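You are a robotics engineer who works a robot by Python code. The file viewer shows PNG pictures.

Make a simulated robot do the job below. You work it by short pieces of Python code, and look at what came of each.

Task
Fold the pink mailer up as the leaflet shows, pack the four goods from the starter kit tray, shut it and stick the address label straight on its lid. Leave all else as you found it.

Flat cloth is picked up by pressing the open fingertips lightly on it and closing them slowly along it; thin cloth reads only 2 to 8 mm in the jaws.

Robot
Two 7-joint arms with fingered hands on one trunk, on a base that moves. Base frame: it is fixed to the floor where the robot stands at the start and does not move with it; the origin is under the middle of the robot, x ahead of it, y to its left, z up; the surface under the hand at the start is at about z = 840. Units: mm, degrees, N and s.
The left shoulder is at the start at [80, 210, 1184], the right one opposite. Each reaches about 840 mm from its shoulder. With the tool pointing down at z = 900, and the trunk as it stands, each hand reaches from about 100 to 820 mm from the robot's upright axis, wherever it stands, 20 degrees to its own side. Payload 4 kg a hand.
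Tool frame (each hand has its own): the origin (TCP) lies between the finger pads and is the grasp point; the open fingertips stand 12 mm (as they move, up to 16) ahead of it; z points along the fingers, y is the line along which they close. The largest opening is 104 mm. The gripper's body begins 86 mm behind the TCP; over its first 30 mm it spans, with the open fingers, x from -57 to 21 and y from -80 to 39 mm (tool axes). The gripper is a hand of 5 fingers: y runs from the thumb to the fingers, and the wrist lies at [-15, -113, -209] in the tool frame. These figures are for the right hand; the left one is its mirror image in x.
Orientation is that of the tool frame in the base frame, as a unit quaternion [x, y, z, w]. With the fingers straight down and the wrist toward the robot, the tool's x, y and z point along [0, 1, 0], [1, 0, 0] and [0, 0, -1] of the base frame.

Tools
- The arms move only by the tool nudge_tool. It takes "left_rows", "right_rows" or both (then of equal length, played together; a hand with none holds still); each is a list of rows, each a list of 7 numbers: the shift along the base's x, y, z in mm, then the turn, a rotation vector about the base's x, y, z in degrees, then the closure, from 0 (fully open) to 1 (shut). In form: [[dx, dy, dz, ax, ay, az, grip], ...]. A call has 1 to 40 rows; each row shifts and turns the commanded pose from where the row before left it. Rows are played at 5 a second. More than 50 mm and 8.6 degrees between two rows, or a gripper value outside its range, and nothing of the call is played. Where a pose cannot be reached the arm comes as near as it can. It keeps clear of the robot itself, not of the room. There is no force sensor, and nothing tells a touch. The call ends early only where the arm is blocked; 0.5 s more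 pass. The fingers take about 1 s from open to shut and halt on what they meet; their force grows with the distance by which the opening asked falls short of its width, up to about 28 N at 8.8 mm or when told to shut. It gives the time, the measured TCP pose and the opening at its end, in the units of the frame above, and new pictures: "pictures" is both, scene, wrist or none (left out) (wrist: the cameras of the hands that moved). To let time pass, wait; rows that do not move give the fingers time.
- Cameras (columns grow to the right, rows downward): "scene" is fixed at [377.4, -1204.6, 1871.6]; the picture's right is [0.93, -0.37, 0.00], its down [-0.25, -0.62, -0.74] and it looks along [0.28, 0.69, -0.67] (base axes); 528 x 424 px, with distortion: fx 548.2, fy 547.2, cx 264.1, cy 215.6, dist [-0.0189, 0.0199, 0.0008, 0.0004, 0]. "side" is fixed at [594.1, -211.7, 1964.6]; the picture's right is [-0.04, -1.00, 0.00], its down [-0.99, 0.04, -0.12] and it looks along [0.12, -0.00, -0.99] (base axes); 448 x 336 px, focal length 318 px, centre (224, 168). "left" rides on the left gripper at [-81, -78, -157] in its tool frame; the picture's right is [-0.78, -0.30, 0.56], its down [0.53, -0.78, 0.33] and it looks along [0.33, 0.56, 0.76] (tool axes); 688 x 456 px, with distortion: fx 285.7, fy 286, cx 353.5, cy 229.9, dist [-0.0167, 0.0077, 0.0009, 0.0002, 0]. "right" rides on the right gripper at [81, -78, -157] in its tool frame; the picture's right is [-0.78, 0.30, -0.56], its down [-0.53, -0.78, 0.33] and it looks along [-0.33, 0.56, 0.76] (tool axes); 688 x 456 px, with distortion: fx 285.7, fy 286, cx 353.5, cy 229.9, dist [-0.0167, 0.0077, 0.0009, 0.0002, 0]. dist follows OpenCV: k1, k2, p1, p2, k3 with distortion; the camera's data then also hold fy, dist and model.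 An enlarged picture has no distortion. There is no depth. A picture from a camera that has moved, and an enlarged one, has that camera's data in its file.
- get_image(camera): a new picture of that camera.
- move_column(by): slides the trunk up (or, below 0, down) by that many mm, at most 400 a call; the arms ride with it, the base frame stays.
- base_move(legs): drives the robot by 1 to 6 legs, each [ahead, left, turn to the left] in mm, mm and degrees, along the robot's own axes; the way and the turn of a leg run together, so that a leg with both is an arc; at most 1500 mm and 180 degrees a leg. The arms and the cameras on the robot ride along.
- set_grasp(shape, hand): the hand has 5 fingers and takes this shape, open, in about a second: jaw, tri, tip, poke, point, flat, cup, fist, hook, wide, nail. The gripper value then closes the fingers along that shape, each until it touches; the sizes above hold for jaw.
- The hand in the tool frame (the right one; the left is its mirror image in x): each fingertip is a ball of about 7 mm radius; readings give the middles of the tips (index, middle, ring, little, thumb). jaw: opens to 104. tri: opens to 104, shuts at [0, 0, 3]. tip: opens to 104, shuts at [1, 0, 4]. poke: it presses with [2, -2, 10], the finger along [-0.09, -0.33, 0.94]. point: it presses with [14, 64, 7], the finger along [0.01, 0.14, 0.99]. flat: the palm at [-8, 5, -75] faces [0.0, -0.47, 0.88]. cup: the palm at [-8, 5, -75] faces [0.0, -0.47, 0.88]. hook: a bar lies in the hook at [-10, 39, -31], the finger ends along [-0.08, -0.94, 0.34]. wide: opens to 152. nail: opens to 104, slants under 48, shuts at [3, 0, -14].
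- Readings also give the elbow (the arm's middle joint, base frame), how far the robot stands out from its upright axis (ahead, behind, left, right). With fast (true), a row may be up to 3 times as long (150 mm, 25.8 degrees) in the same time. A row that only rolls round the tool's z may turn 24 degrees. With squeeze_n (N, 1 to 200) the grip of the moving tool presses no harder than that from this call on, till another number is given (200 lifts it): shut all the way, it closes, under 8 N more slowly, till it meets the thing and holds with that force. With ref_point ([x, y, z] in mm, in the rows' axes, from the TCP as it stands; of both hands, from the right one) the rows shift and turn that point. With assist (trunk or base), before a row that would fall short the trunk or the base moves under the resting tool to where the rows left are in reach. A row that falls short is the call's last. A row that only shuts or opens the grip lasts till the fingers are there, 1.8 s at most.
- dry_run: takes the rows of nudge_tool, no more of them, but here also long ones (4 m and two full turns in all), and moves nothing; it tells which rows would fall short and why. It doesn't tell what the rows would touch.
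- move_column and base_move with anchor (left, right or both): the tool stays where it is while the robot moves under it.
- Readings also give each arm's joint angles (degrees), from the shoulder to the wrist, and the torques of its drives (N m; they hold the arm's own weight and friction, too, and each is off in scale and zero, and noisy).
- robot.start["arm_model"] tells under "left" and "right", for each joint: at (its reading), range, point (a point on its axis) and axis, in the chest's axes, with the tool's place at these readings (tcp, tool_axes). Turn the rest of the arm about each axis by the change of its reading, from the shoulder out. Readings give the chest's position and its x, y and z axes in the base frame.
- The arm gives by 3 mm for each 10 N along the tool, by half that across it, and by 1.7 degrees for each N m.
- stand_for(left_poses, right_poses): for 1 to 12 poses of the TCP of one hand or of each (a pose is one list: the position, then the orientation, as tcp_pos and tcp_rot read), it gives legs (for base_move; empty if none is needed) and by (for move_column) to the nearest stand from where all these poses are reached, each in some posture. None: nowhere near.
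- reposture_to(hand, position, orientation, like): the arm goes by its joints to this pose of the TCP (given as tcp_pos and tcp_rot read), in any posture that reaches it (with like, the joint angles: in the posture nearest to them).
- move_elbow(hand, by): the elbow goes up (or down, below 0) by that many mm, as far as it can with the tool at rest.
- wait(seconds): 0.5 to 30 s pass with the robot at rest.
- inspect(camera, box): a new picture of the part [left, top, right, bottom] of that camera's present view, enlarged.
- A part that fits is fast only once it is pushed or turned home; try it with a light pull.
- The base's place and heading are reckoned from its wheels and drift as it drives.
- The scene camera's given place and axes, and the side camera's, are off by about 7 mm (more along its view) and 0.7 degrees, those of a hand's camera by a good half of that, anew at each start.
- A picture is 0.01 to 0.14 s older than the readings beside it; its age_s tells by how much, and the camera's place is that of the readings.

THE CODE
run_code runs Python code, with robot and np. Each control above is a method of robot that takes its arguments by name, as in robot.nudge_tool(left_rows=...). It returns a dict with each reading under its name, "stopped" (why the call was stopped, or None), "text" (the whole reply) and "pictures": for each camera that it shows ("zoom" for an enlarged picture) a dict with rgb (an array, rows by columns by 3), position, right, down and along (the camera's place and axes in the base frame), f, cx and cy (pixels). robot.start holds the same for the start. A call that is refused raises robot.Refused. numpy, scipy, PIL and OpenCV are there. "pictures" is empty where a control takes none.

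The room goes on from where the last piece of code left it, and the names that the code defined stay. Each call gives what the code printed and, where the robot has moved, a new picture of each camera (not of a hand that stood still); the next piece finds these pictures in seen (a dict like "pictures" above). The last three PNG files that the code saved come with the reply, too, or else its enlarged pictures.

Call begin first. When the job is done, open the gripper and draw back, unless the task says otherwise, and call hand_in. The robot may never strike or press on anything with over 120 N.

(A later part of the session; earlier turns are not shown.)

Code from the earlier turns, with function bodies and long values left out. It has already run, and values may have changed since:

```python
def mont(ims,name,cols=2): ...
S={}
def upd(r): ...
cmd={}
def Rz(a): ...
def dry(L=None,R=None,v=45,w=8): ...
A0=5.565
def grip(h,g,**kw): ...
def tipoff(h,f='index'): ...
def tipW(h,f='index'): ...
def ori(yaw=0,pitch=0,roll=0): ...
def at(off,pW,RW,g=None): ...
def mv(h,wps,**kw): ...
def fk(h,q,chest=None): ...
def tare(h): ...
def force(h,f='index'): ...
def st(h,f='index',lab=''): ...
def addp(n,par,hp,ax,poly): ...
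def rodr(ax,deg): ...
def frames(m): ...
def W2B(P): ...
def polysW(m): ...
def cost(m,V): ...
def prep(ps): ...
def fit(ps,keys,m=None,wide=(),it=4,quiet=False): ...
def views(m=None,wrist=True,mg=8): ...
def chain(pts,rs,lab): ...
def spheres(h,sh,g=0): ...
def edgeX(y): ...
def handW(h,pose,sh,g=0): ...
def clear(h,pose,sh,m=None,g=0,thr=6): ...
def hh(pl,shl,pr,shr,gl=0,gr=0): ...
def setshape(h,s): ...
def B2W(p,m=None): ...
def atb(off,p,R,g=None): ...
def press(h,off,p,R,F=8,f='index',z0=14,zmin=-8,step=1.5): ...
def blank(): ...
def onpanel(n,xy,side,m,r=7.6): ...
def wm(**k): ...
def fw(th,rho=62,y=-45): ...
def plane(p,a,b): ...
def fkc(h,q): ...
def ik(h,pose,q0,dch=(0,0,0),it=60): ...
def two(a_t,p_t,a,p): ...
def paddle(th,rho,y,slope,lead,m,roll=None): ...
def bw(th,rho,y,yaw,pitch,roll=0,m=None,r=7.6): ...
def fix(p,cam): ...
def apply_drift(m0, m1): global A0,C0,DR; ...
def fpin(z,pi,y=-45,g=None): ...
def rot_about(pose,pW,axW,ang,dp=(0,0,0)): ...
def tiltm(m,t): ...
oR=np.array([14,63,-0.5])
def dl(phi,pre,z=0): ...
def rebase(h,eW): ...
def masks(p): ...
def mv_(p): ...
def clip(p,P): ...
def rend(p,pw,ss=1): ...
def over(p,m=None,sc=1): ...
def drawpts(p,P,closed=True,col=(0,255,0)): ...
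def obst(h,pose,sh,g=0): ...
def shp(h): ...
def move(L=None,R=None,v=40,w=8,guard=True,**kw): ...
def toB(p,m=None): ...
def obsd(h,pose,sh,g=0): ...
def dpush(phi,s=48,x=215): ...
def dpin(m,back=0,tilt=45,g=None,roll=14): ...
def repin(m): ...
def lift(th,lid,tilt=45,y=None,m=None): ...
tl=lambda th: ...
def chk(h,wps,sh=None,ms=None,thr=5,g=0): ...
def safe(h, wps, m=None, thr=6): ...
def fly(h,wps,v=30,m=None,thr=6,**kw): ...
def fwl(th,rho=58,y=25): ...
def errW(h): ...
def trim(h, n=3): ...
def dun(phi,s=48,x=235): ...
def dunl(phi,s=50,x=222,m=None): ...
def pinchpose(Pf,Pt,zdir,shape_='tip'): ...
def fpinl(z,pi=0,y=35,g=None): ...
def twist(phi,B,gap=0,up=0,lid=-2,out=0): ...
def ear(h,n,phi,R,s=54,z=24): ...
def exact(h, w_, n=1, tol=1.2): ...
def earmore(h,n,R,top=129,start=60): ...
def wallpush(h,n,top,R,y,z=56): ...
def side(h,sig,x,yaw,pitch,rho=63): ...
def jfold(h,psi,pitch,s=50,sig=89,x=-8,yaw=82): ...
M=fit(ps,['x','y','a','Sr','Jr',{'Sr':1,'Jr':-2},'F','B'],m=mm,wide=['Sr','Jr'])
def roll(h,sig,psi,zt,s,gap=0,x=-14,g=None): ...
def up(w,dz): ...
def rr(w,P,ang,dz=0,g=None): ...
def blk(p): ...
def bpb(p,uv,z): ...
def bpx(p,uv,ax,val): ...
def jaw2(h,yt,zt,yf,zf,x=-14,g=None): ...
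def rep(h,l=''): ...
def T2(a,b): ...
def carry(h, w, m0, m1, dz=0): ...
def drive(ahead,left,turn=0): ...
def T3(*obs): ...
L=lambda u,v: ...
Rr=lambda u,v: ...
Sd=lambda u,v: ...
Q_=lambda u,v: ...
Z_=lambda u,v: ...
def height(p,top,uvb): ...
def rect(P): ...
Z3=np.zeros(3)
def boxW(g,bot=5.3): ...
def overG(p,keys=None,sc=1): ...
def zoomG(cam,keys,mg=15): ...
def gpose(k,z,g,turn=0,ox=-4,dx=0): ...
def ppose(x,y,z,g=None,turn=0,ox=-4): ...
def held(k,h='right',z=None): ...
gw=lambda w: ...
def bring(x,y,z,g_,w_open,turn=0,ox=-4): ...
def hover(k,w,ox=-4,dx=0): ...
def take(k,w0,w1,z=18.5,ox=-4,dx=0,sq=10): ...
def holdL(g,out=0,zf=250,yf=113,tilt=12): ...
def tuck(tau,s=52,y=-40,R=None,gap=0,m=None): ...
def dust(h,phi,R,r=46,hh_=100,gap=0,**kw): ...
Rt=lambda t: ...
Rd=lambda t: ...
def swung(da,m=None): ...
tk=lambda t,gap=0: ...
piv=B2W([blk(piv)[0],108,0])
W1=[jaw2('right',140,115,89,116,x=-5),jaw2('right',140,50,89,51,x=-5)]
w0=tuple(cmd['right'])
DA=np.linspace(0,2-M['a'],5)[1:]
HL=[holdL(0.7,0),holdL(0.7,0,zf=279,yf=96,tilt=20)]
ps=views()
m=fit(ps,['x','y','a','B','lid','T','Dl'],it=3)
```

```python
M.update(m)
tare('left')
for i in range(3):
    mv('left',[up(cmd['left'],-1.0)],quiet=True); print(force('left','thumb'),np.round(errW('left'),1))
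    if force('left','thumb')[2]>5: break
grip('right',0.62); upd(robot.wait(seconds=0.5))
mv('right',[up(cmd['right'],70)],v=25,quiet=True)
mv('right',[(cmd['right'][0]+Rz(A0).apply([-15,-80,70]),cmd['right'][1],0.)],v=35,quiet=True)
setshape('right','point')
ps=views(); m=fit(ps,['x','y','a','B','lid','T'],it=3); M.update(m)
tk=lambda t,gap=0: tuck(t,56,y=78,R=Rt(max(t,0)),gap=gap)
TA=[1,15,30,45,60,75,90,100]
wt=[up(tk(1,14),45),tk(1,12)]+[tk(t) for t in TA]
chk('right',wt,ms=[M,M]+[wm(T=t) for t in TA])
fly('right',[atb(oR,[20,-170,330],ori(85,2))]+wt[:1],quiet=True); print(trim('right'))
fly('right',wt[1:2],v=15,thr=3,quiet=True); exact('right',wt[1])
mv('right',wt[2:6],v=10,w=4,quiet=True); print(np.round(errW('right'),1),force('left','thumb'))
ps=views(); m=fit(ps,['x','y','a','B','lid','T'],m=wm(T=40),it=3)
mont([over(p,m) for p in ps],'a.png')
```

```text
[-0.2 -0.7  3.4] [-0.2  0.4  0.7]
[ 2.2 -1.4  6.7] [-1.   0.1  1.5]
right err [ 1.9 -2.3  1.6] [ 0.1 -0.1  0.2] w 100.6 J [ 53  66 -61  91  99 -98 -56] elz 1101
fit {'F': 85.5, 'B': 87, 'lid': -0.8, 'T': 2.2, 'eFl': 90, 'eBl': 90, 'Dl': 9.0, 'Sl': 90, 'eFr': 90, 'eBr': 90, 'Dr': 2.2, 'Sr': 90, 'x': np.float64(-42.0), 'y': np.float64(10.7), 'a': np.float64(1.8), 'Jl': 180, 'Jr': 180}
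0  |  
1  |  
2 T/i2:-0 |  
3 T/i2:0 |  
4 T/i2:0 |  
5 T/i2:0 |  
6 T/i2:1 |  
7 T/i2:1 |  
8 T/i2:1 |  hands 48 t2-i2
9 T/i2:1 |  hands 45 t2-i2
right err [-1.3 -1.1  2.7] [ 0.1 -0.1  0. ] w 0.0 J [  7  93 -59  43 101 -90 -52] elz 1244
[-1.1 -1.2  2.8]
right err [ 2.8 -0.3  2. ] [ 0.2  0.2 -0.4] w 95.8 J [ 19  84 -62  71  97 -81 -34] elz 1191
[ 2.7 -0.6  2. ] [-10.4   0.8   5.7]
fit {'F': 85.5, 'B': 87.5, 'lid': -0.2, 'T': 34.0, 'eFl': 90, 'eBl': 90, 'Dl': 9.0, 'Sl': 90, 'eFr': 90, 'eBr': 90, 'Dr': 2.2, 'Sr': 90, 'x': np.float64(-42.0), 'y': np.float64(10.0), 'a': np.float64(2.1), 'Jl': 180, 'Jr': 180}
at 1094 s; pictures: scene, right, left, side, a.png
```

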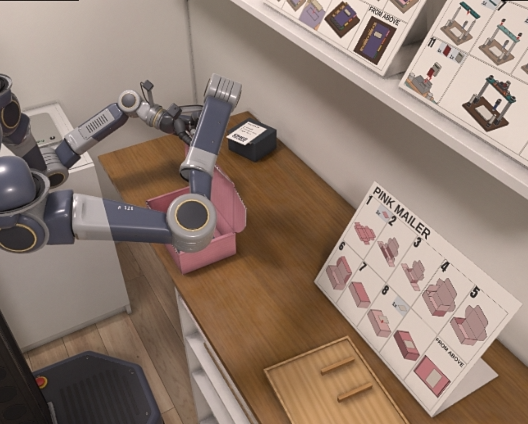

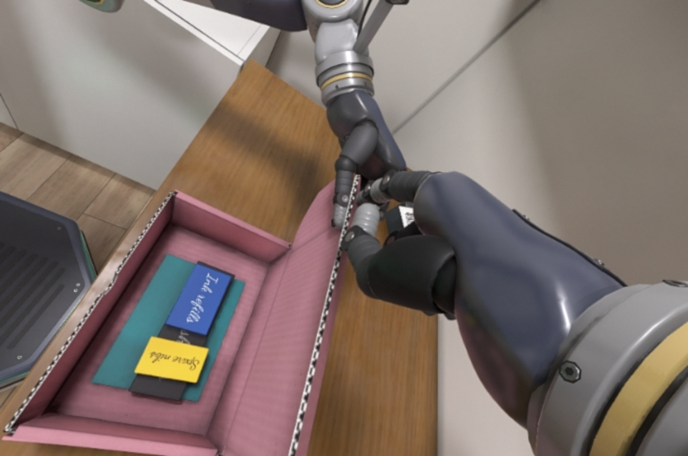

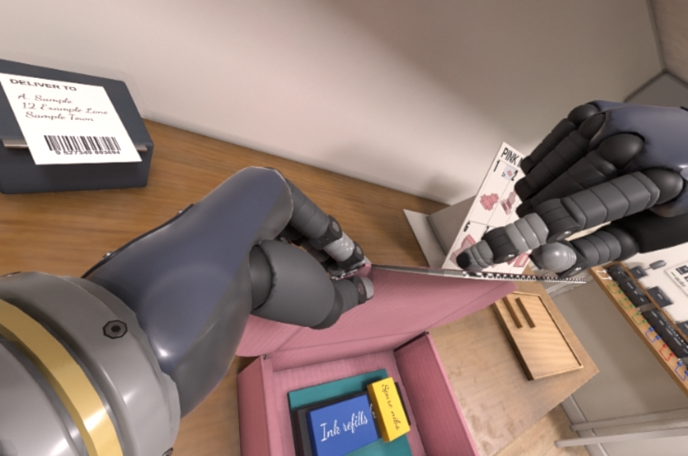

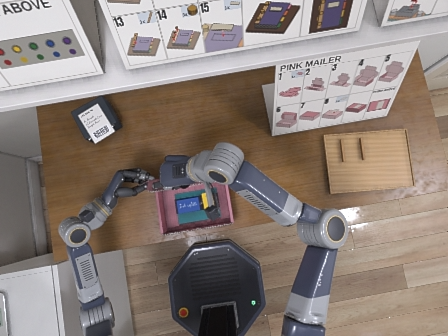

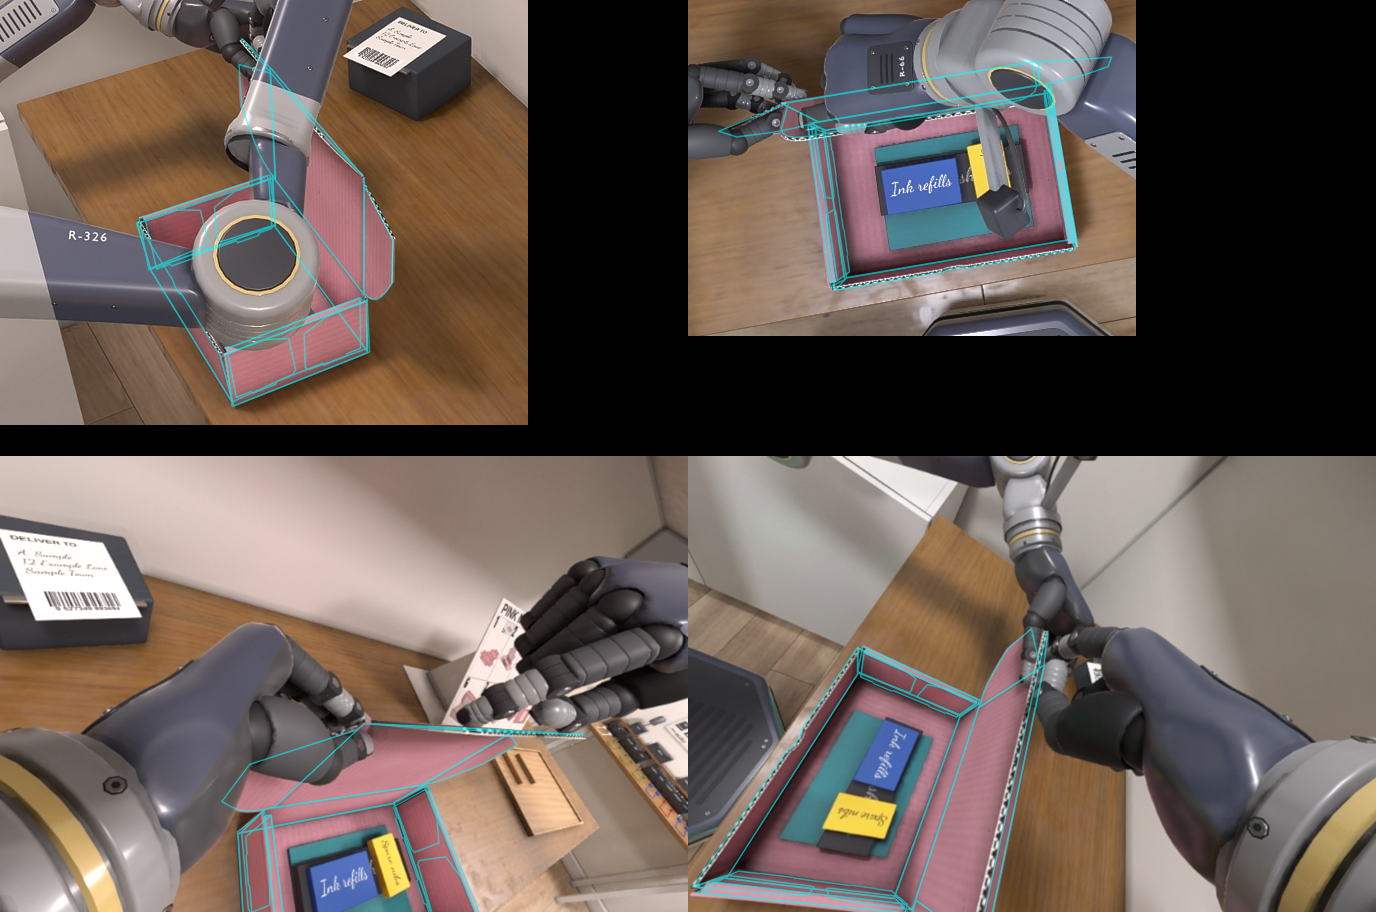

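```python
print(tipoff('right','index'),blk(tipW('right','index')),blk(onpanel('T',(295.5+56,78),-1,wm(T=45))),np.round(errW('left'),1),S['left_fingertips'])
zs=[]
for t in (60,75):
    mv('right',[tk(t)],v=8,w=4,quiet=True)
    ps=views(); m=fit(ps,['x','y','a','B','lid','T'],m=wm(T=t-8),it=3)
    print(t,np.round(errW('right'),1),tipoff('right','index'),force('left','thumb'),np.round(errW('left'),1))
    zs+=[over(ps[2],m),over(ps[3],m)]
mont(zs,'a.png')
```

```text
[11.6 62.5 -0.9] [ 63.2  76.5 269.5] [ 57.7  78.  266.9] [-3.4  0.8  0.2] [[-5.2, 3.7, 4.1], [10.9, 4.1, 3.8], [27.8, 3.1, -1.0], [43.0, 2.0, -12.1], [0.8, -8.4, 3.6]]
right err [ 4.8 -0.4  2.5] [ 0.3 -0.1 -0.5] w 0.1 J [ 21  82 -64  77  95 -78 -29] elz 1182
fit {'F': 85.5, 'B': 87, 'lid': 0.2, 'T': 52.0, 'eFl': 90, 'eBl': 90, 'Dl': 9.0, 'Sl': 90, 'eFr': 90, 'eBr': 90, 'Dr': 2.2, 'Sr': 90, 'x': np.float64(-41.5), 'y': np.float64(11.2), 'a': np.float64(2.3), 'Jl': 180, 'Jr': 180}
60 [ 4.8 -0.9  2.5] [15.1 62.8  0.5] [-8.9  0.5  5.8] [-3.2  0.8  0.2]
fit {'F': 85.5, 'B': 87.2, 'lid': -0.8, 'T': 70.2, 'eFl': 90, 'eBl': 90, 'Dl': 9.0, 'Sl': 90, 'eFr': 90, 'eBr': 90, 'Dr': 2.2, 'Sr': 90, 'x': np.float64(-42.2), 'y': np.float64(11.5), 'a': np.float64(2.1), 'Jl': 180, 'Jr': 180}
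75 [1.5 0.4 2.2] [14.2 63.  -0.8] [-7.1  0.3  5.6] [-2.9  0.5 -0.1]
at 1096 s; pictures: scene, right, side, a.png
```

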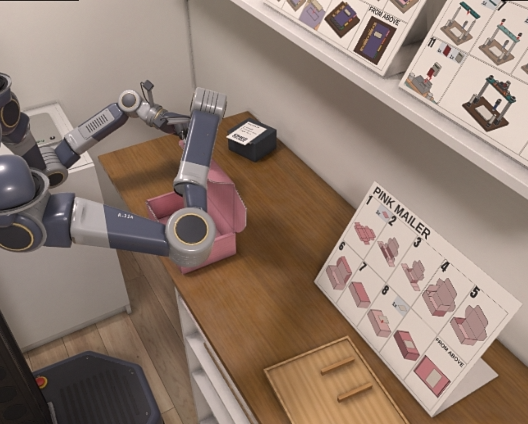

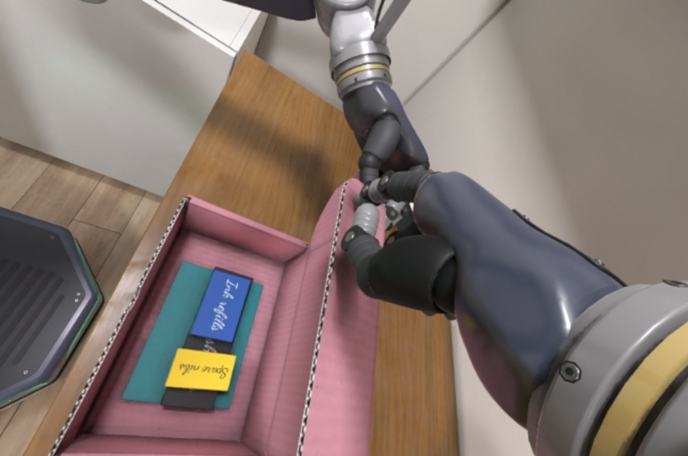

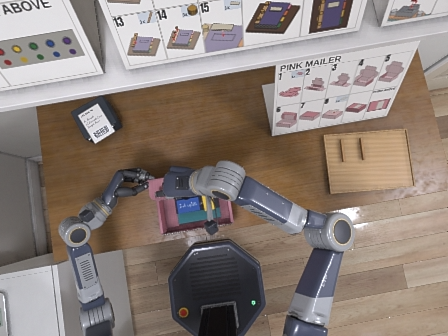

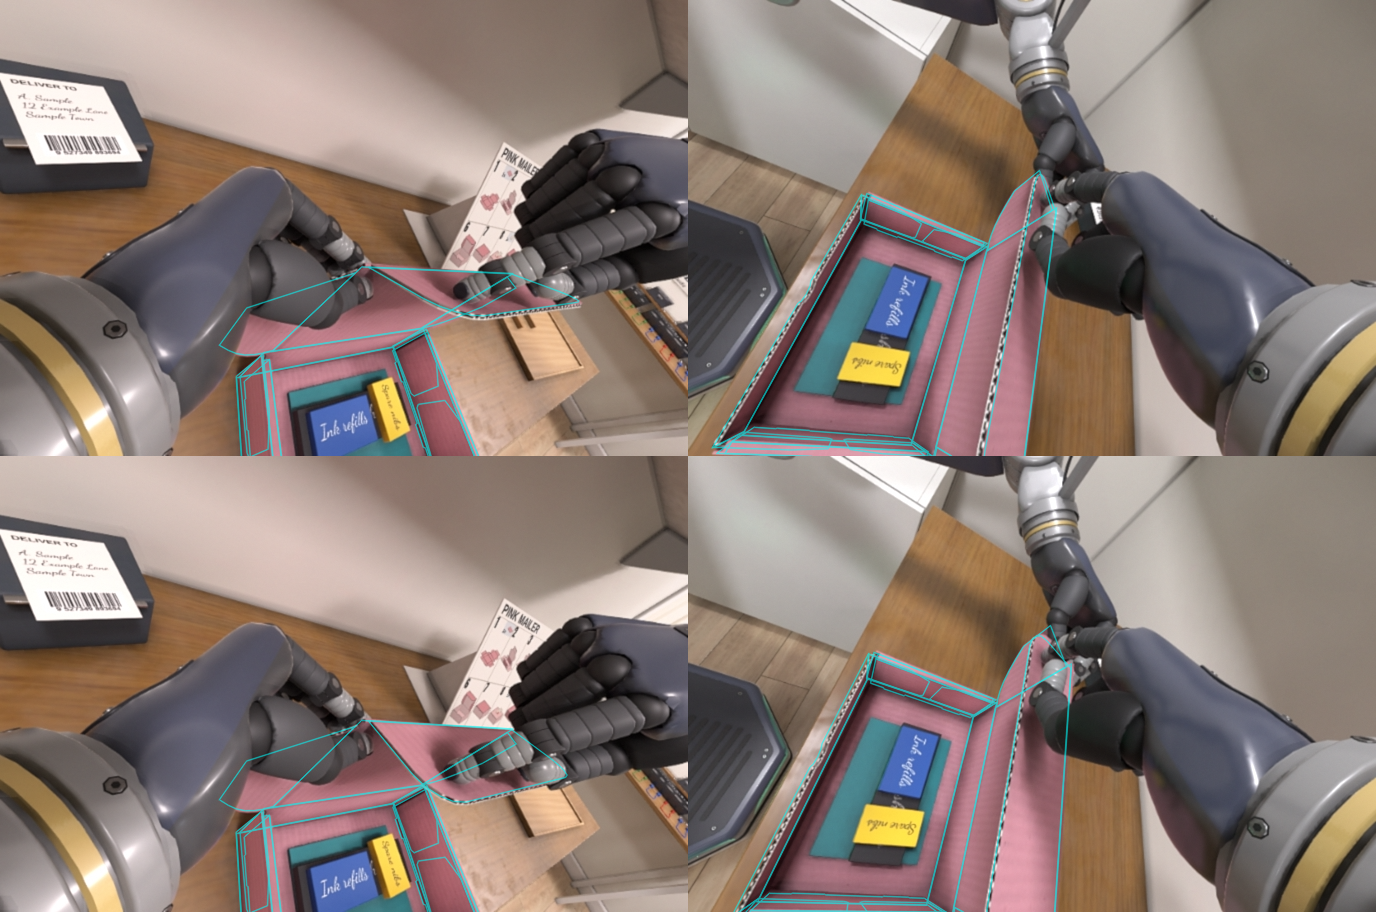

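```python
mv('right',[tk(88),tk(99)],v=8,w=4,quiet=True)
ps=views(); m=fit(ps,['x','y','a','B','lid','T'],m=wm(T=95),it=3)
print(np.round(errW('right'),1),tipoff('right','index'),force('left','thumb'),np.round(errW('left'),1))
zs=[over(ps[2],m),over(ps[3],m)]
mv('right',[tk(85),tk(70),tk(55),tk(40)],v=12,w=4,quiet=True)
mv('right',[up(cmd['right'],30),atb(oR,[30,-160,300],ori(80,5))],v=30,quiet=True)
ps=views(); m=fit(ps,['x','y','a','B','lid','T','Dr'],m=wm(T=60),it=4); print(force('left','thumb'),np.round(errW('left'),1))
mont(zs+[over(ps[2],m),over(ps[0],m)],'a.png')
```

```text
right err [0.6 0.7 3.3] [0.7 0.3 0. ] w 0.1 J [ 25  78 -68  87  89 -73 -20] elz 1163
fit {'F': 85.5, 'B': 87, 'lid': -0.8, 'T': 95, 'eFl': 90, 'eBl': 90, 'Dl': 9.0, 'Sl': 90, 'eFr': 90, 'eBr': 90, 'Dr': 2.2, 'Sr': 90, 'x': np.float64(-43.0), 'y': np.float64(11.7), 'a': np.float64(1.9), 'Jl': 180, 'Jr': 180}
[0.7 0.6 3.3] [14.2 63.  -0.8] [-5.4 -0.1  5.3] [-2.5  0.6 -0.1]
fit {'F': 85.5, 'B': 87, 'lid': -0.8, 'T': 57, 'eFl': 90, 'eBl': 90, 'Dl': 9.0, 'Sl': 90, 'eFr': 90, 'eBr': 90, 'Dr': 2.8, 'Sr': 90, 'x': np.float64(-41.0), 'y': np.float64(10.5), 'a': np.float64(2.1), 'Jl': 180, 'Jr': 180}
[-0.2 -0.6  5. ] [ 0.1  0.7 -0.5]
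at 1102 s; pictures: scene, right, side, a.png
```

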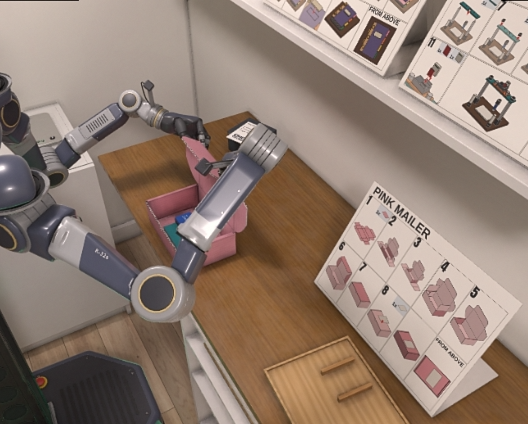

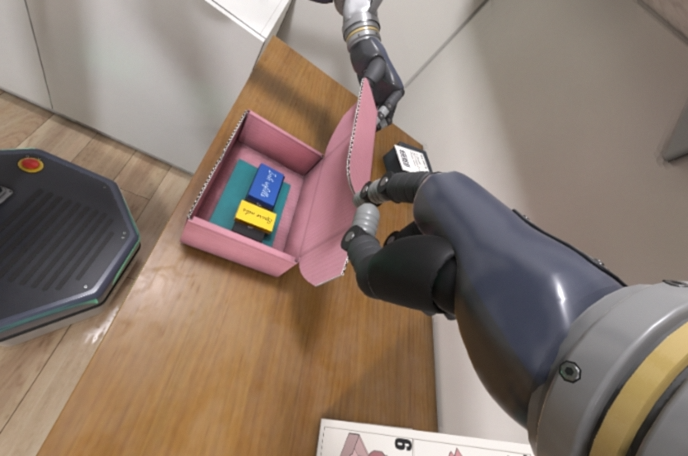

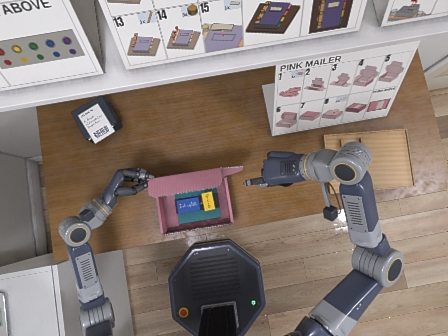

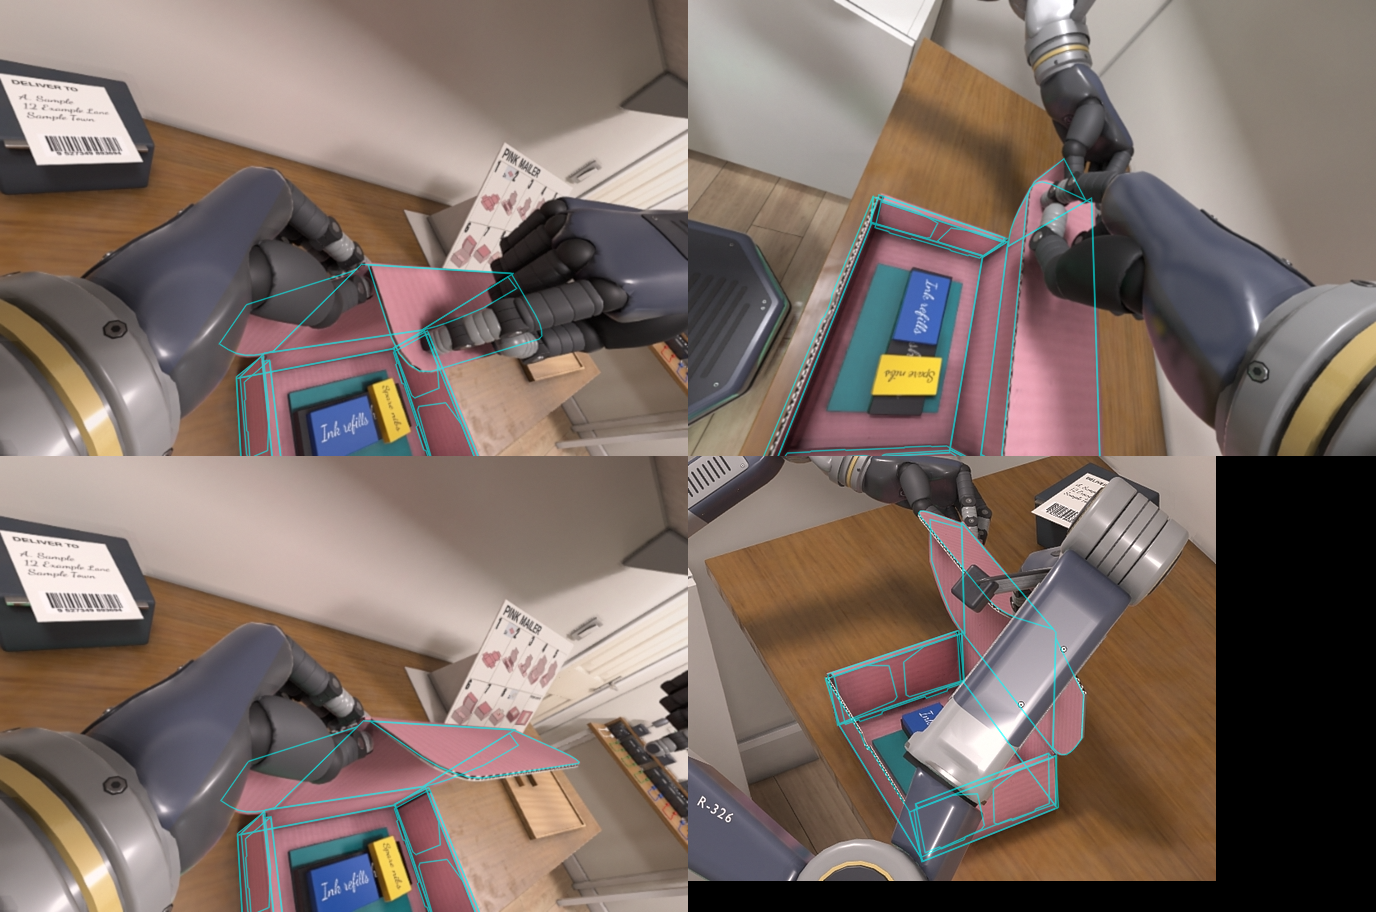

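```python
M.update(m)
def dpinch(h,phi,g,r=14,hh_=96,tilt=14,lead=0):
    n='Dl' if h=='left' else 'Dr'; sg=1 if h=='left' else -1
    P=onpanel(n,(148.5+hh_,sg*(107.5+r)),1,wm(**{n:phi}),0); Rl=frames(wm(**{n:phi+lead}))[n][0]
    R=two((0,1,0),(0,0,1),-Rl[:,2],-sg*Rl[:,1]*np.cos(np.radians(tilt))-Rl[:,0]*np.sin(np.radians(tilt)))
    return at(np.array([0,-1.5,3.5]),P,R,g)
RW=jaw2('right',126,50,104,51,x=-20,g=0.93)
PH=[9,25,40,55,70,85,100,110]
for p_ in PH:
    w_=dpinch('left',p_,0.98); print(p_,clear('left',w_,'jaw',wm(Dl=p_),g=0.98),'|',obst('left',w_,'jaw',0.98),hh(w_,'jaw',RW,'jaw',0.98,0.93))
print(clear('right',RW,'jaw',M,g=0.93,thr=12))
print(dry([dpinch('left',p_,0.98) for p_ in PH],None,30,8)[:300])
LW=jaw2('left',126,50,104,51,x=-42,g=0.93); print(clear('left',LW,'jaw',wm(Dl=62),g=0.93,thr=15))
for p_ in PH[-3:]:
    w_=dpinch('right',p_,0.98); print(p_,clear('right',w_,'jaw',wm(Dr=p_,Dl=62),g=0.98),hh(LW,'jaw',w_,'jaw',0.93,0.98))
```

```text
9 Dl/t2:-2 Dl/i2:-0 Dl/m2:-0 Dl/r2:1 Dl/l2:3 |  hands 204 t2-palm0
25 Dl/t2:-2 Dl/i2:-0 Dl/m2:-0 Dl/r2:1 Dl/l2:3 |  hands 201 t2-palm0
40 Dl/t2:-2 Dl/i2:-0 Dl/m2:-0 Dl/r2:1 Dl/l2:3 |  hands 197 t2-palm0
55 Dl/t2:-2 Dl/i2:-0 Dl/m2:-0 Dl/r2:1 Dl/l2:3 |  hands 190 t1-m0
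70 Dl/t2:-2 Dl/i2:-0 Dl/m2:-0 Dl/r2:1 Dl/l2:3 |  hands 163 wrist1-palm0
85 Dl/t2:-2 Dl/i2:-0 Dl/m2:-0 Dl/r2:1 Dl/l2:3 |  hands 109 wrist1-palm0
100 Dl/t2:-2 Dl/i2:-0 Dl/m2:-0 Dl/r2:1 Dl/l2:3 lid/t2:5 |  hands 56 wrist1-palm0
110 Dl/t2:-2 Dl/i2:-0 Dl/m2:-0 Dl/r2:1 Dl/l2:3 lid/t2:4 |  hands 23 wrist1-palm0
Ir/i2:-2 Ir/m2:-2 Sr/t2:-2 Ir/r2:-1 Ir/l2:0 Pr/l2:1 eFr/t2:1
every row is in reach
left fingertips at the last pose, as now bent (base frame): [[658.0, -9.0, 1017.0], [652.0, -10.0, 1001.0], [644.0, -15.0, 987.0], [631.0, -24.0, 976.0], [660.0, -21.0, 1012.0]]
Il/i2:-2 Il/m2:-2 Sl/t2:-2 Il/r2:-1 Il/l2:0 Pl/l2:1 eFl/t2:1
85 Dr/t2:-2 Dr/i2:-0 Dr/m2:-0 Dr/r2:1 Dr/l2:3 hands 95 palm0-wrist1
100 Dr/t2:-2 Dr/i2:-0 Dr/m2:-0 Dr/r2:1 Dr/l2:3 lid/t2:5 hands 42 palm0-wrist1
110 Dr/t2:-2 Dr/i2:-0 Dr/m2:-0 Dr/r2:1 Dr/l2:3 lid/t2:4 hands 12 palm0-wrist1
at 1102 s; pictures: scene, side
```

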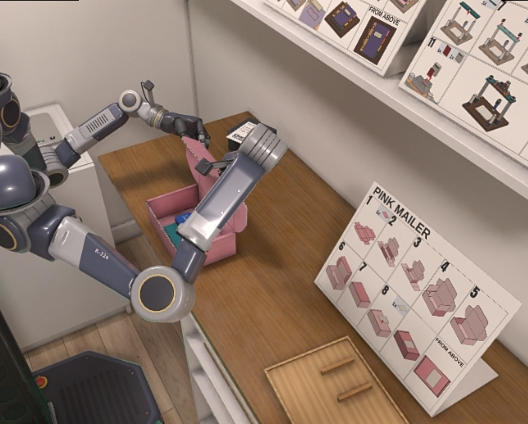

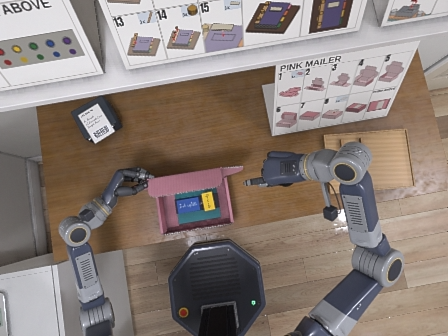

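```python
fly('right',[atb(oR,[-10,-190,230],ori(80,2))],quiet=True)
setshape('right','jaw'); cmd['right'][2]=0
W1=[jaw2('right',138,115,91,116,x=-20),jaw2('right',138,50,91,51,x=-20)]
fly('right',W1[:1],quiet=True); print(trim('right'))
fly('right',W1[1:],thr=3,v=15,quiet=True); exact('right',W1[1],n=2)
grip('right',1.0,squeeze_n=10); upd(robot.wait(seconds=0.6)); rep('right')
mv('left',[up(cmd['left'],1.5)],quiet=True)
grip('left',0.7); upd(robot.wait(seconds=0.5))
ps=views(); m=fit(ps,['x','y','a','B','lid','T','Dl'],it=3); M.update(m)
w_=dpinch('left',M['Dl'],0.7)
mv('left',[w_],v=10,w=3,quiet=True); exact('left',w_,n=2); rep('left')
grip('left',1.0,squeeze_n=26); upd(robot.wait(seconds=0.6)); rep('left'); print(S['left_fingertips'])
mv('left',[dpinch('left',p_,1.0) for p_ in (18,27,36,45)],v=10,w=3,quiet=True); rep('left'); print(S['left_fingertips'])
ps=views(); m=fit(ps,['x','y','a','B','lid','Dl'],m=wm(Dl=38),it=4)
mont([over(p,m) for p in ps],'a.png')
```

```text
[-0.4 -1.3  1.4]
right err [ 3.3  0.3 -1.7] [ 0.   0.3 -0.1] w 31.4 J [ 49  51 -77  88  84 -80 -61] elz 1041
 [-1.3  0.8 -0.3] 1.4 th [ -20.6 -124.2   48.8] ix [ -27.5 -103.6   48. ] mid [ -10.2 -104.5   48.8]
fit {'F': 85.5, 'B': 87, 'lid': -0.8, 'T': 58.5, 'eFl': 90, 'eBl': 90, 'Dl': 10.0, 'Sl': 90, 'eFr': 90, 'eBr': 90, 'Dr': 2.8, 'Sr': 90, 'x': np.float64(-41.5), 'y': np.float64(10.5), 'a': np.float64(1.8), 'Jl': 180, 'Jr': 180}
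 [-1.   0.4  0.4] 30.3 th [ 61.8 118.1 171.3] ix [107.2 123.9 173.1] mid [105.1 127.6 156.5]
 [-1.1  1.  -0.5] 0.0 th [ 75.4 121.5 170.8] ix [ 87.7 121.  180. ] mid [ 85.4 125.1 158.2]
[[-12.0, 3.1, 2.8], [10.3, 2.8, 3.9], [27.0, 2.2, 0.5], [41.9, 0.5, -13.0], [-1.8, -8.4, 2.7]]
 [-1.1  0.2  0. ] 0.0 th [ 69.6 112.9 170.6] ix [ 79.6 121.2 175. ] mid [ 75.3 124.  156.5]
[[-5.7, 4.4, 2.9], [13.5, 3.9, 3.3], [26.7, 3.5, -0.2], [40.9, 1.6, -12.3], [-0.7, -8.4, 3.2]]
fit {'F': 85.5, 'B': 87, 'lid': -1.5, 'T': 58.5, 'eFl': 90, 'eBl': 90, 'Dl': 51.5, 'Sl': 90, 'eFr': 90, 'eBr': 90, 'Dr': 2.8, 'Sr': 90, 'x': np.float64(-40.7), 'y': np.float64(10.0), 'a': np.float64(1.9), 'Jl': 180, 'Jr': 180}
at 1121 s; pictures: scene, right, left, side, a.png
```

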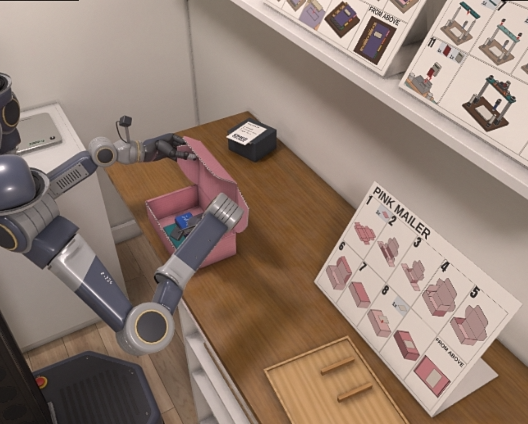

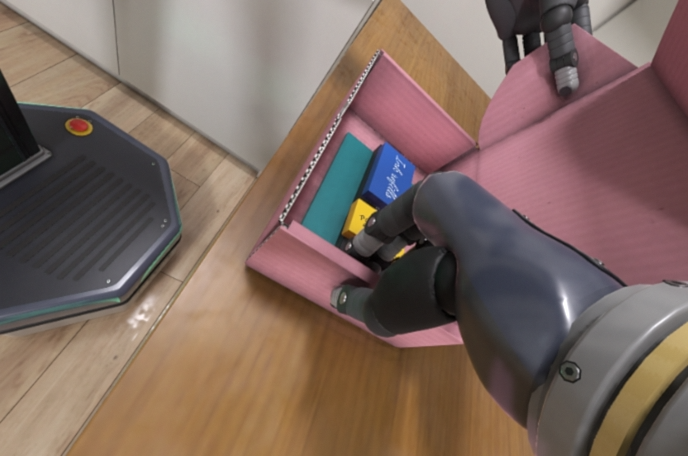

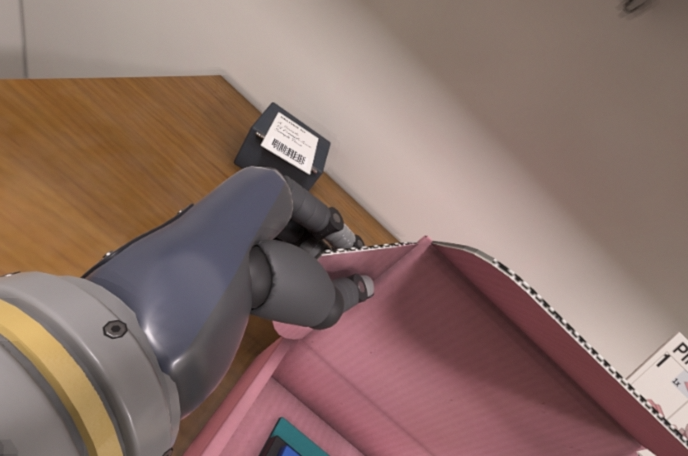

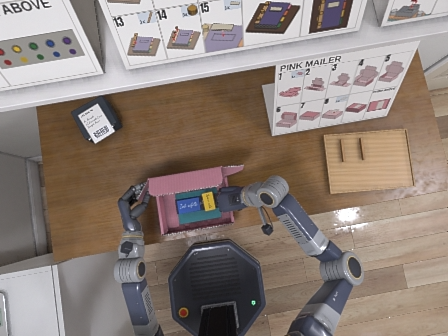

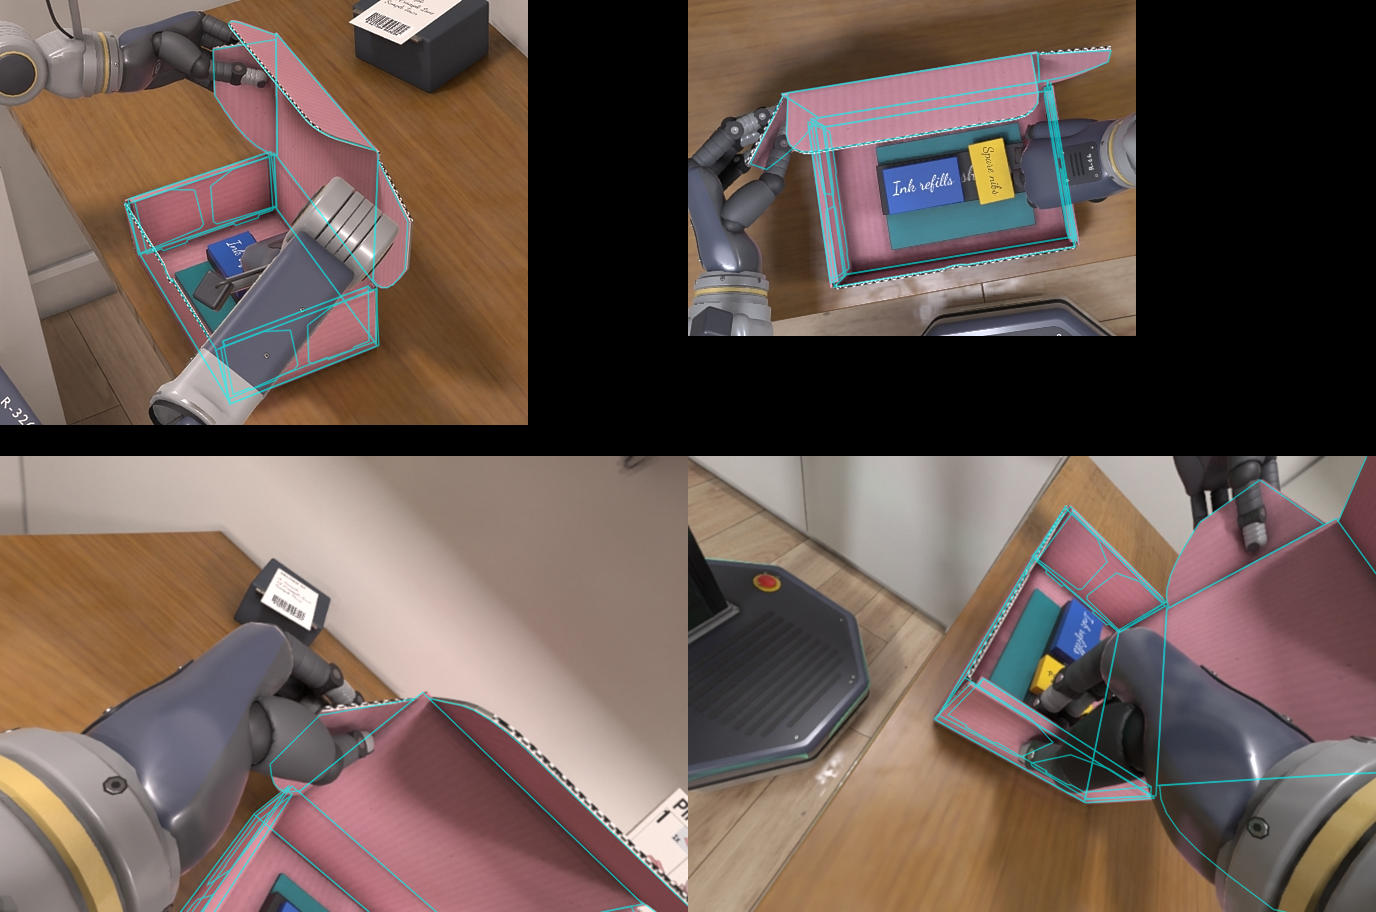

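```python
mv('left',[dpinch('left',p_+6,1.0,lead=-6) for p_ in (55,65,75,83,89)],v=10,w=3,quiet=True); rep('left')
ps=views(); m=fit(ps,['x','y','a','B','lid','Dl'],m=wm(Dl=92),it=4)
zs=[over(ps[1],m),over(ps[3],m)]
mv('left',[dpinch('left',p_+6,1.0,lead=-6) for p_ in (78,68,58)],v=10,w=3,quiet=True)
grip('left',0.68); upd(robot.wait(seconds=0.5))
ps=views(); m=fit(ps,['x','y','a','B','lid','Dl'],m=wm(Dl=62),it=4); M.update(m)
mont(zs+[over(ps[1],m),over(ps[2],m)],'a.png'); print(clear('left',cmd['left'],'jaw',M,g=0.68,thr=10))
```

```text
[-0.1  0.3  1.7] 0.0 th [ 70.1 100.1 172.2] ix [ 71.6 111.8 174.8] mid [ 68.6 112.1 159.7]
fit {'F': 85.5, 'B': 87, 'lid': -0.8, 'T': 58.5, 'eFl': 90, 'eBl': 90, 'Dl': 92.8, 'Sl': 90, 'eFr': 90, 'eBr': 90, 'Dr': 2.8, 'Sr': 90, 'x': np.float64(-40.5), 'y': np.float64(9.7), 'a': np.float64(2.2), 'Jl': 180, 'Jr': 180}
fit {'F': 85.5, 'B': 86.8, 'lid': -0.8, 'T': 58.5, 'eFl': 90, 'eBl': 90, 'Dl': 62.0, 'Sl': 90, 'eFr': 90, 'eBr': 90, 'Dr': 2.8, 'Sr': 90, 'x': np.float64(-41.5), 'y': np.float64(10.7), 'a': np.float64(2.6), 'Jl': 180, 'Jr': 180}
at 1131 s; pictures: scene, left, side, a.png
```

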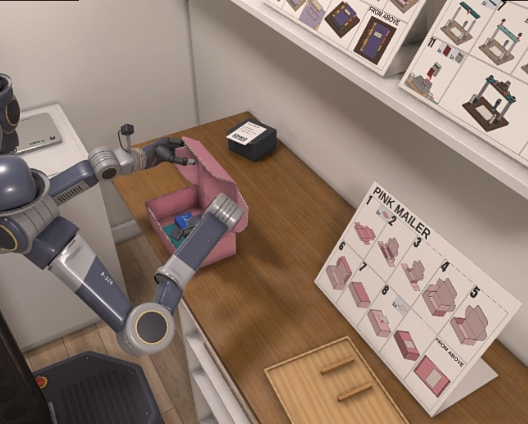

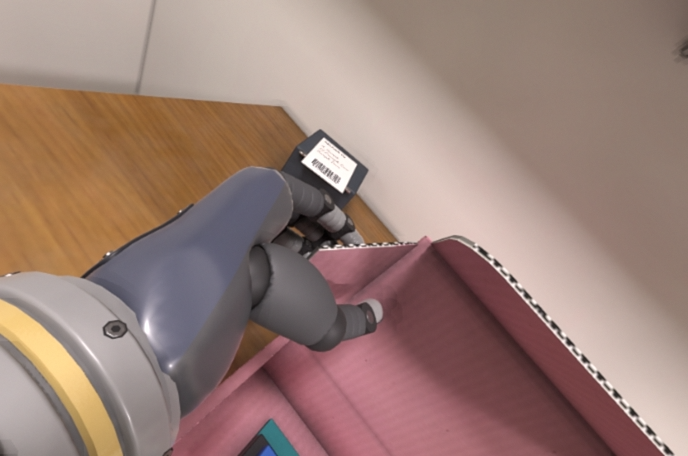

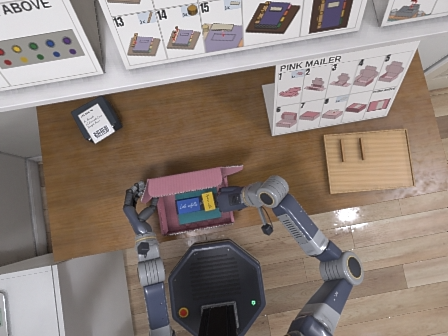

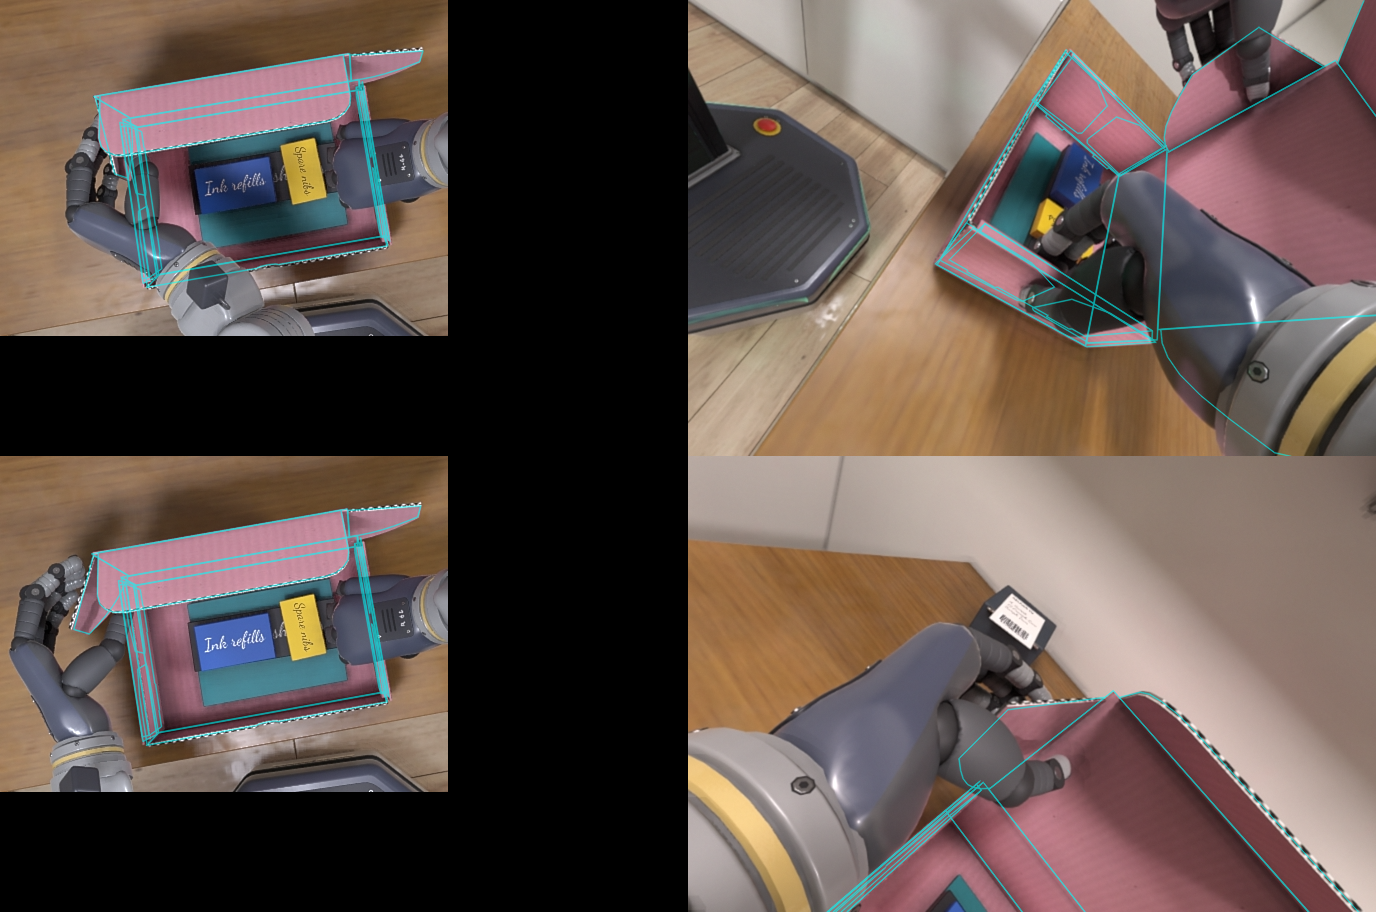

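```python
fly('left',[dpinch('left',62,0.68,r=95,lead=-4)],v=20,thr=3,quiet=True)
W1=[jaw2('left',138,125,91,126,x=-55),jaw2('left',138,90,91,91,x=-43),jaw2('left',138,50,91,51,x=-43)]
fly('left',[atb(Z3,[-60,170,175],ori(-60,35),0.68)]+W1[:1],quiet=True); print(trim('left'))
fly('left',W1[1:],thr=3,v=15,quiet=True); exact('left',W1[-1],n=2)
grip('left',1.0,squeeze_n=10); upd(robot.wait(seconds=0.6)); rep('left')
grip('right',0.66); upd(robot.wait(seconds=0.5))
mv('right',[up(cmd['right'],70)],v=25,quiet=True)
ps=views(); m=fit(ps,['x','y','a','B','lid','T','Dl','Dr'],it=3); M.update(m)
P1=[atb(Z3,[-10,-200,170],ori(80,25),0.6),dpinch('right',M['Dr'],0.6,r=100),dpinch('right',M['Dr'],0.68)]
print(dry(None,P1+[dpinch('right',p_+6,1.0,lead=-6) for p_ in (18,36,55,75,89)],30,8)[:250])
fly('right',P1[:2],quiet=True); print(trim('right'))
mont([over(p,m) for p in views()],'a.png')
```

```text
left err [-2.7  1.7 -0.2] [ 0.2 -0.5 -0.1] w 34.9 J [ 29 -31 -33 130 -26 -28  91] elz 986
Traceback (most recent call last):
  File "code155", line 3, in <module>
    fly('left',[atb(Z3,[-60,170,175],ori(-60,35),0.68)]+W1[:1],quiet=True); print(trim('left'))
    ~~~^^^^^^^^^^^^^^^^^^^^^^^^^^^^^^^^^^^^^^^^^^^^^^^^^^^^^^^^^^^^^^^^^^^
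  File "code55", line 15, in fly
    safe(h,wps,m,thr); return mv(h,wps,v=v,**kw)
                              ~~^^^^^^^^^^^^^^^^
  File "code14", line 9, in mv
    def mv(h,wps,**kw): return move(**{h[0].upper():wps},**kw)
                               ~~~~^^^^^^^^^^^^^^^^^^^^^^^^^^^
  File "code43", line 25, in move
    if 'would fall short' in t: raise RuntimeError('reach: '+t[:500])
                                ^^^^^^^^^^^^^^^^^^^^^^^^^^^^^^^^^^^^^
RuntimeError: reach: left hand would fall short: row 20, 21 (row 20: joint 1, 2 at its end (1 is at the shoulder); short by 12.0 mm and 7.0 degrees; another posture of the arm reaches the last pose; with assist the robot looks for a place from which the rows are in reach)
left fingertips at the last pose, as now bent (base frame): [[525.0, -45.0, 969.0], [542.0, -43.0, 968.0], [559.0, -40.0, 972.0], [573.0, -40.0, 984.0], [525.0, 4.0, 968.0]]
at 1133 s; pictures: scene, left, side
```

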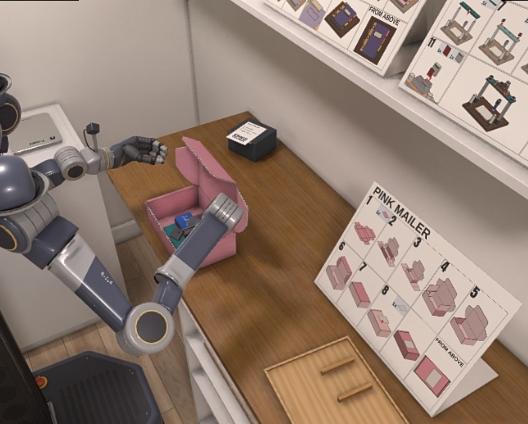

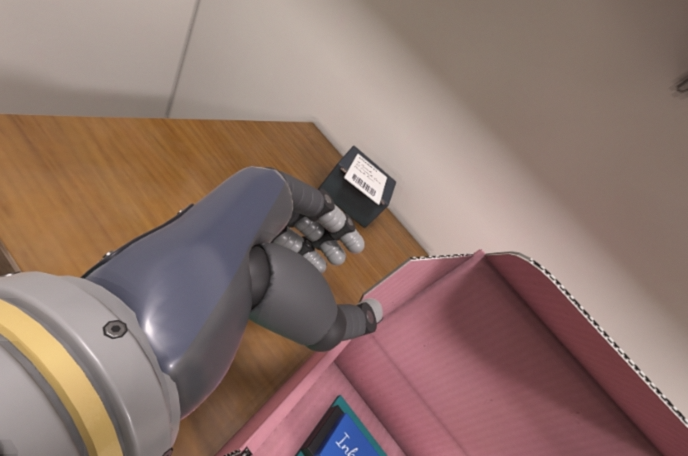

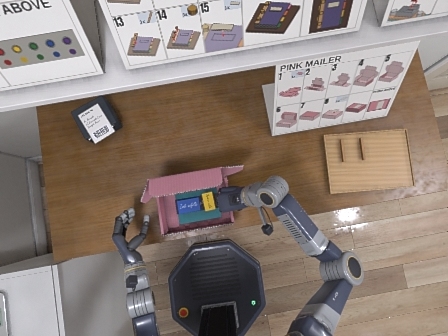

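```python
def sh(w,d): return (w[0]+Rz(A0+M['a']).apply(d),w[1],w[2])
A1=sh(dpinch('left',30,0.68,r=100),[-30,20,10]); A2=sh(dpinch('left',0,0.68,r=100),[-70,20,20])
route=[A1,A2,atb(Z3,[-20,220,185],ori(-60,30),0.68),atb(Z3,[-45,160,150],ori(-85,5),0.68)]
print(dry(route+W1,None,30,8)[:400])
chk('left',route+W1)
```

```text
every row is in reach
left fingertips at the last pose, as now bent (base frame): [[537.0, -44.0, 893.0], [553.0, -41.0, 892.0], [570.0, -39.0, 896.0], [584.0, -39.0, 908.0], [536.0, 6.0, 892.0]]
0  |  
1  |  
2  |  
3  |  
4  |  
5  |  
6  |
at 1133 s; pictures: scene, side
```

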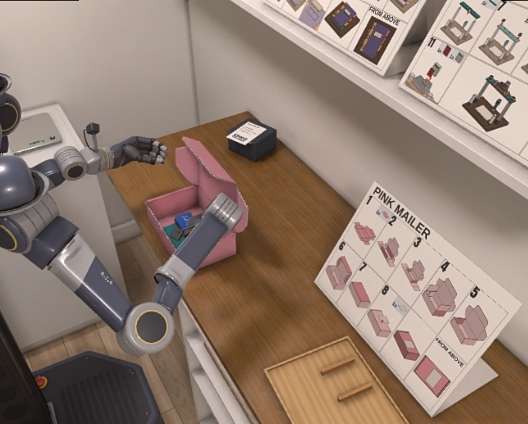

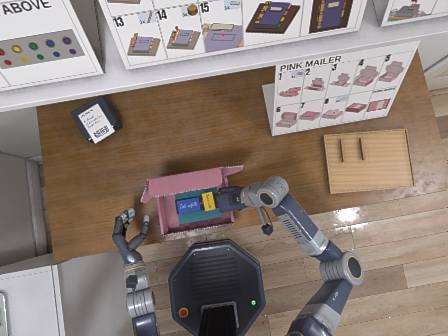

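```python
fly('left',route+W1[:1],quiet=True); print(trim('left'))
fly('left',W1[1:],thr=3,v=15,quiet=True); exact('left',W1[-1],n=2)
grip('left',1.0,squeeze_n=10); upd(robot.wait(seconds=0.6)); rep('left')
grip('right',0.66); upd(robot.wait(seconds=0.5))
mv('right',[up(cmd['right'],70)],v=25,quiet=True)
ps=views(); m=fit(ps,['x','y','a','B','lid','T','Dl','Dr'],it=3); M.update(m)
P1=[atb(Z3,[-10,-210,170],ori(70,25),0.6),dpinch('right',M['Dr'],0.6,r=100),dpinch('right',M['Dr'],0.68)]
print(dry(None,P1+[dpinch('right',p_+6,1.0,lead=-6) for p_ in (18,36,55,75,89)],30,8)[:250])
fly('right',P1[:2],quiet=True); print(trim('right'))
mont([over(p,m) for p in views()],'a.png')
```

```text
[-1.3  0.9 -0.3]
 [-1.2  0.1  0.9] 4.8 th [-43.7 127.5  51.6] ix [-50.6 107.9  51.2] mid [-33.3 106.9  51.2]
right err [-0.7  2.2  2.5] [-0.1  0.1  0. ] w 35.1 J [ 47  59 -71  93  90 -85 -52] elz 1074
fit {'F': 85.5, 'B': 86.8, 'lid': -0.8, 'T': 58.5, 'eFl': 90, 'eBl': 90, 'Dl': 63.5, 'Sl': 90, 'eFr': 90, 'eBr': 90, 'Dr': 3.5, 'Sr': 90, 'x': np.float64(-39.5), 'y': np.float64(10.2), 'a': np.float64(1.1), 'Jl': 180, 'Jr': 180}
every row is in reach
right fingertips at the last pose, as now bent (base frame): [[690.0, -250.0, 1017.0], [684.0, -249.0, 1001.0], [676.0, -251.0, 987.0], [660.0, -255.0, 975.0], [680.0, -199.0, 1012.0]]
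[-1.2 -0.5  0. ]
at 1153 s; pictures: scene, right, left, side, a.png
```

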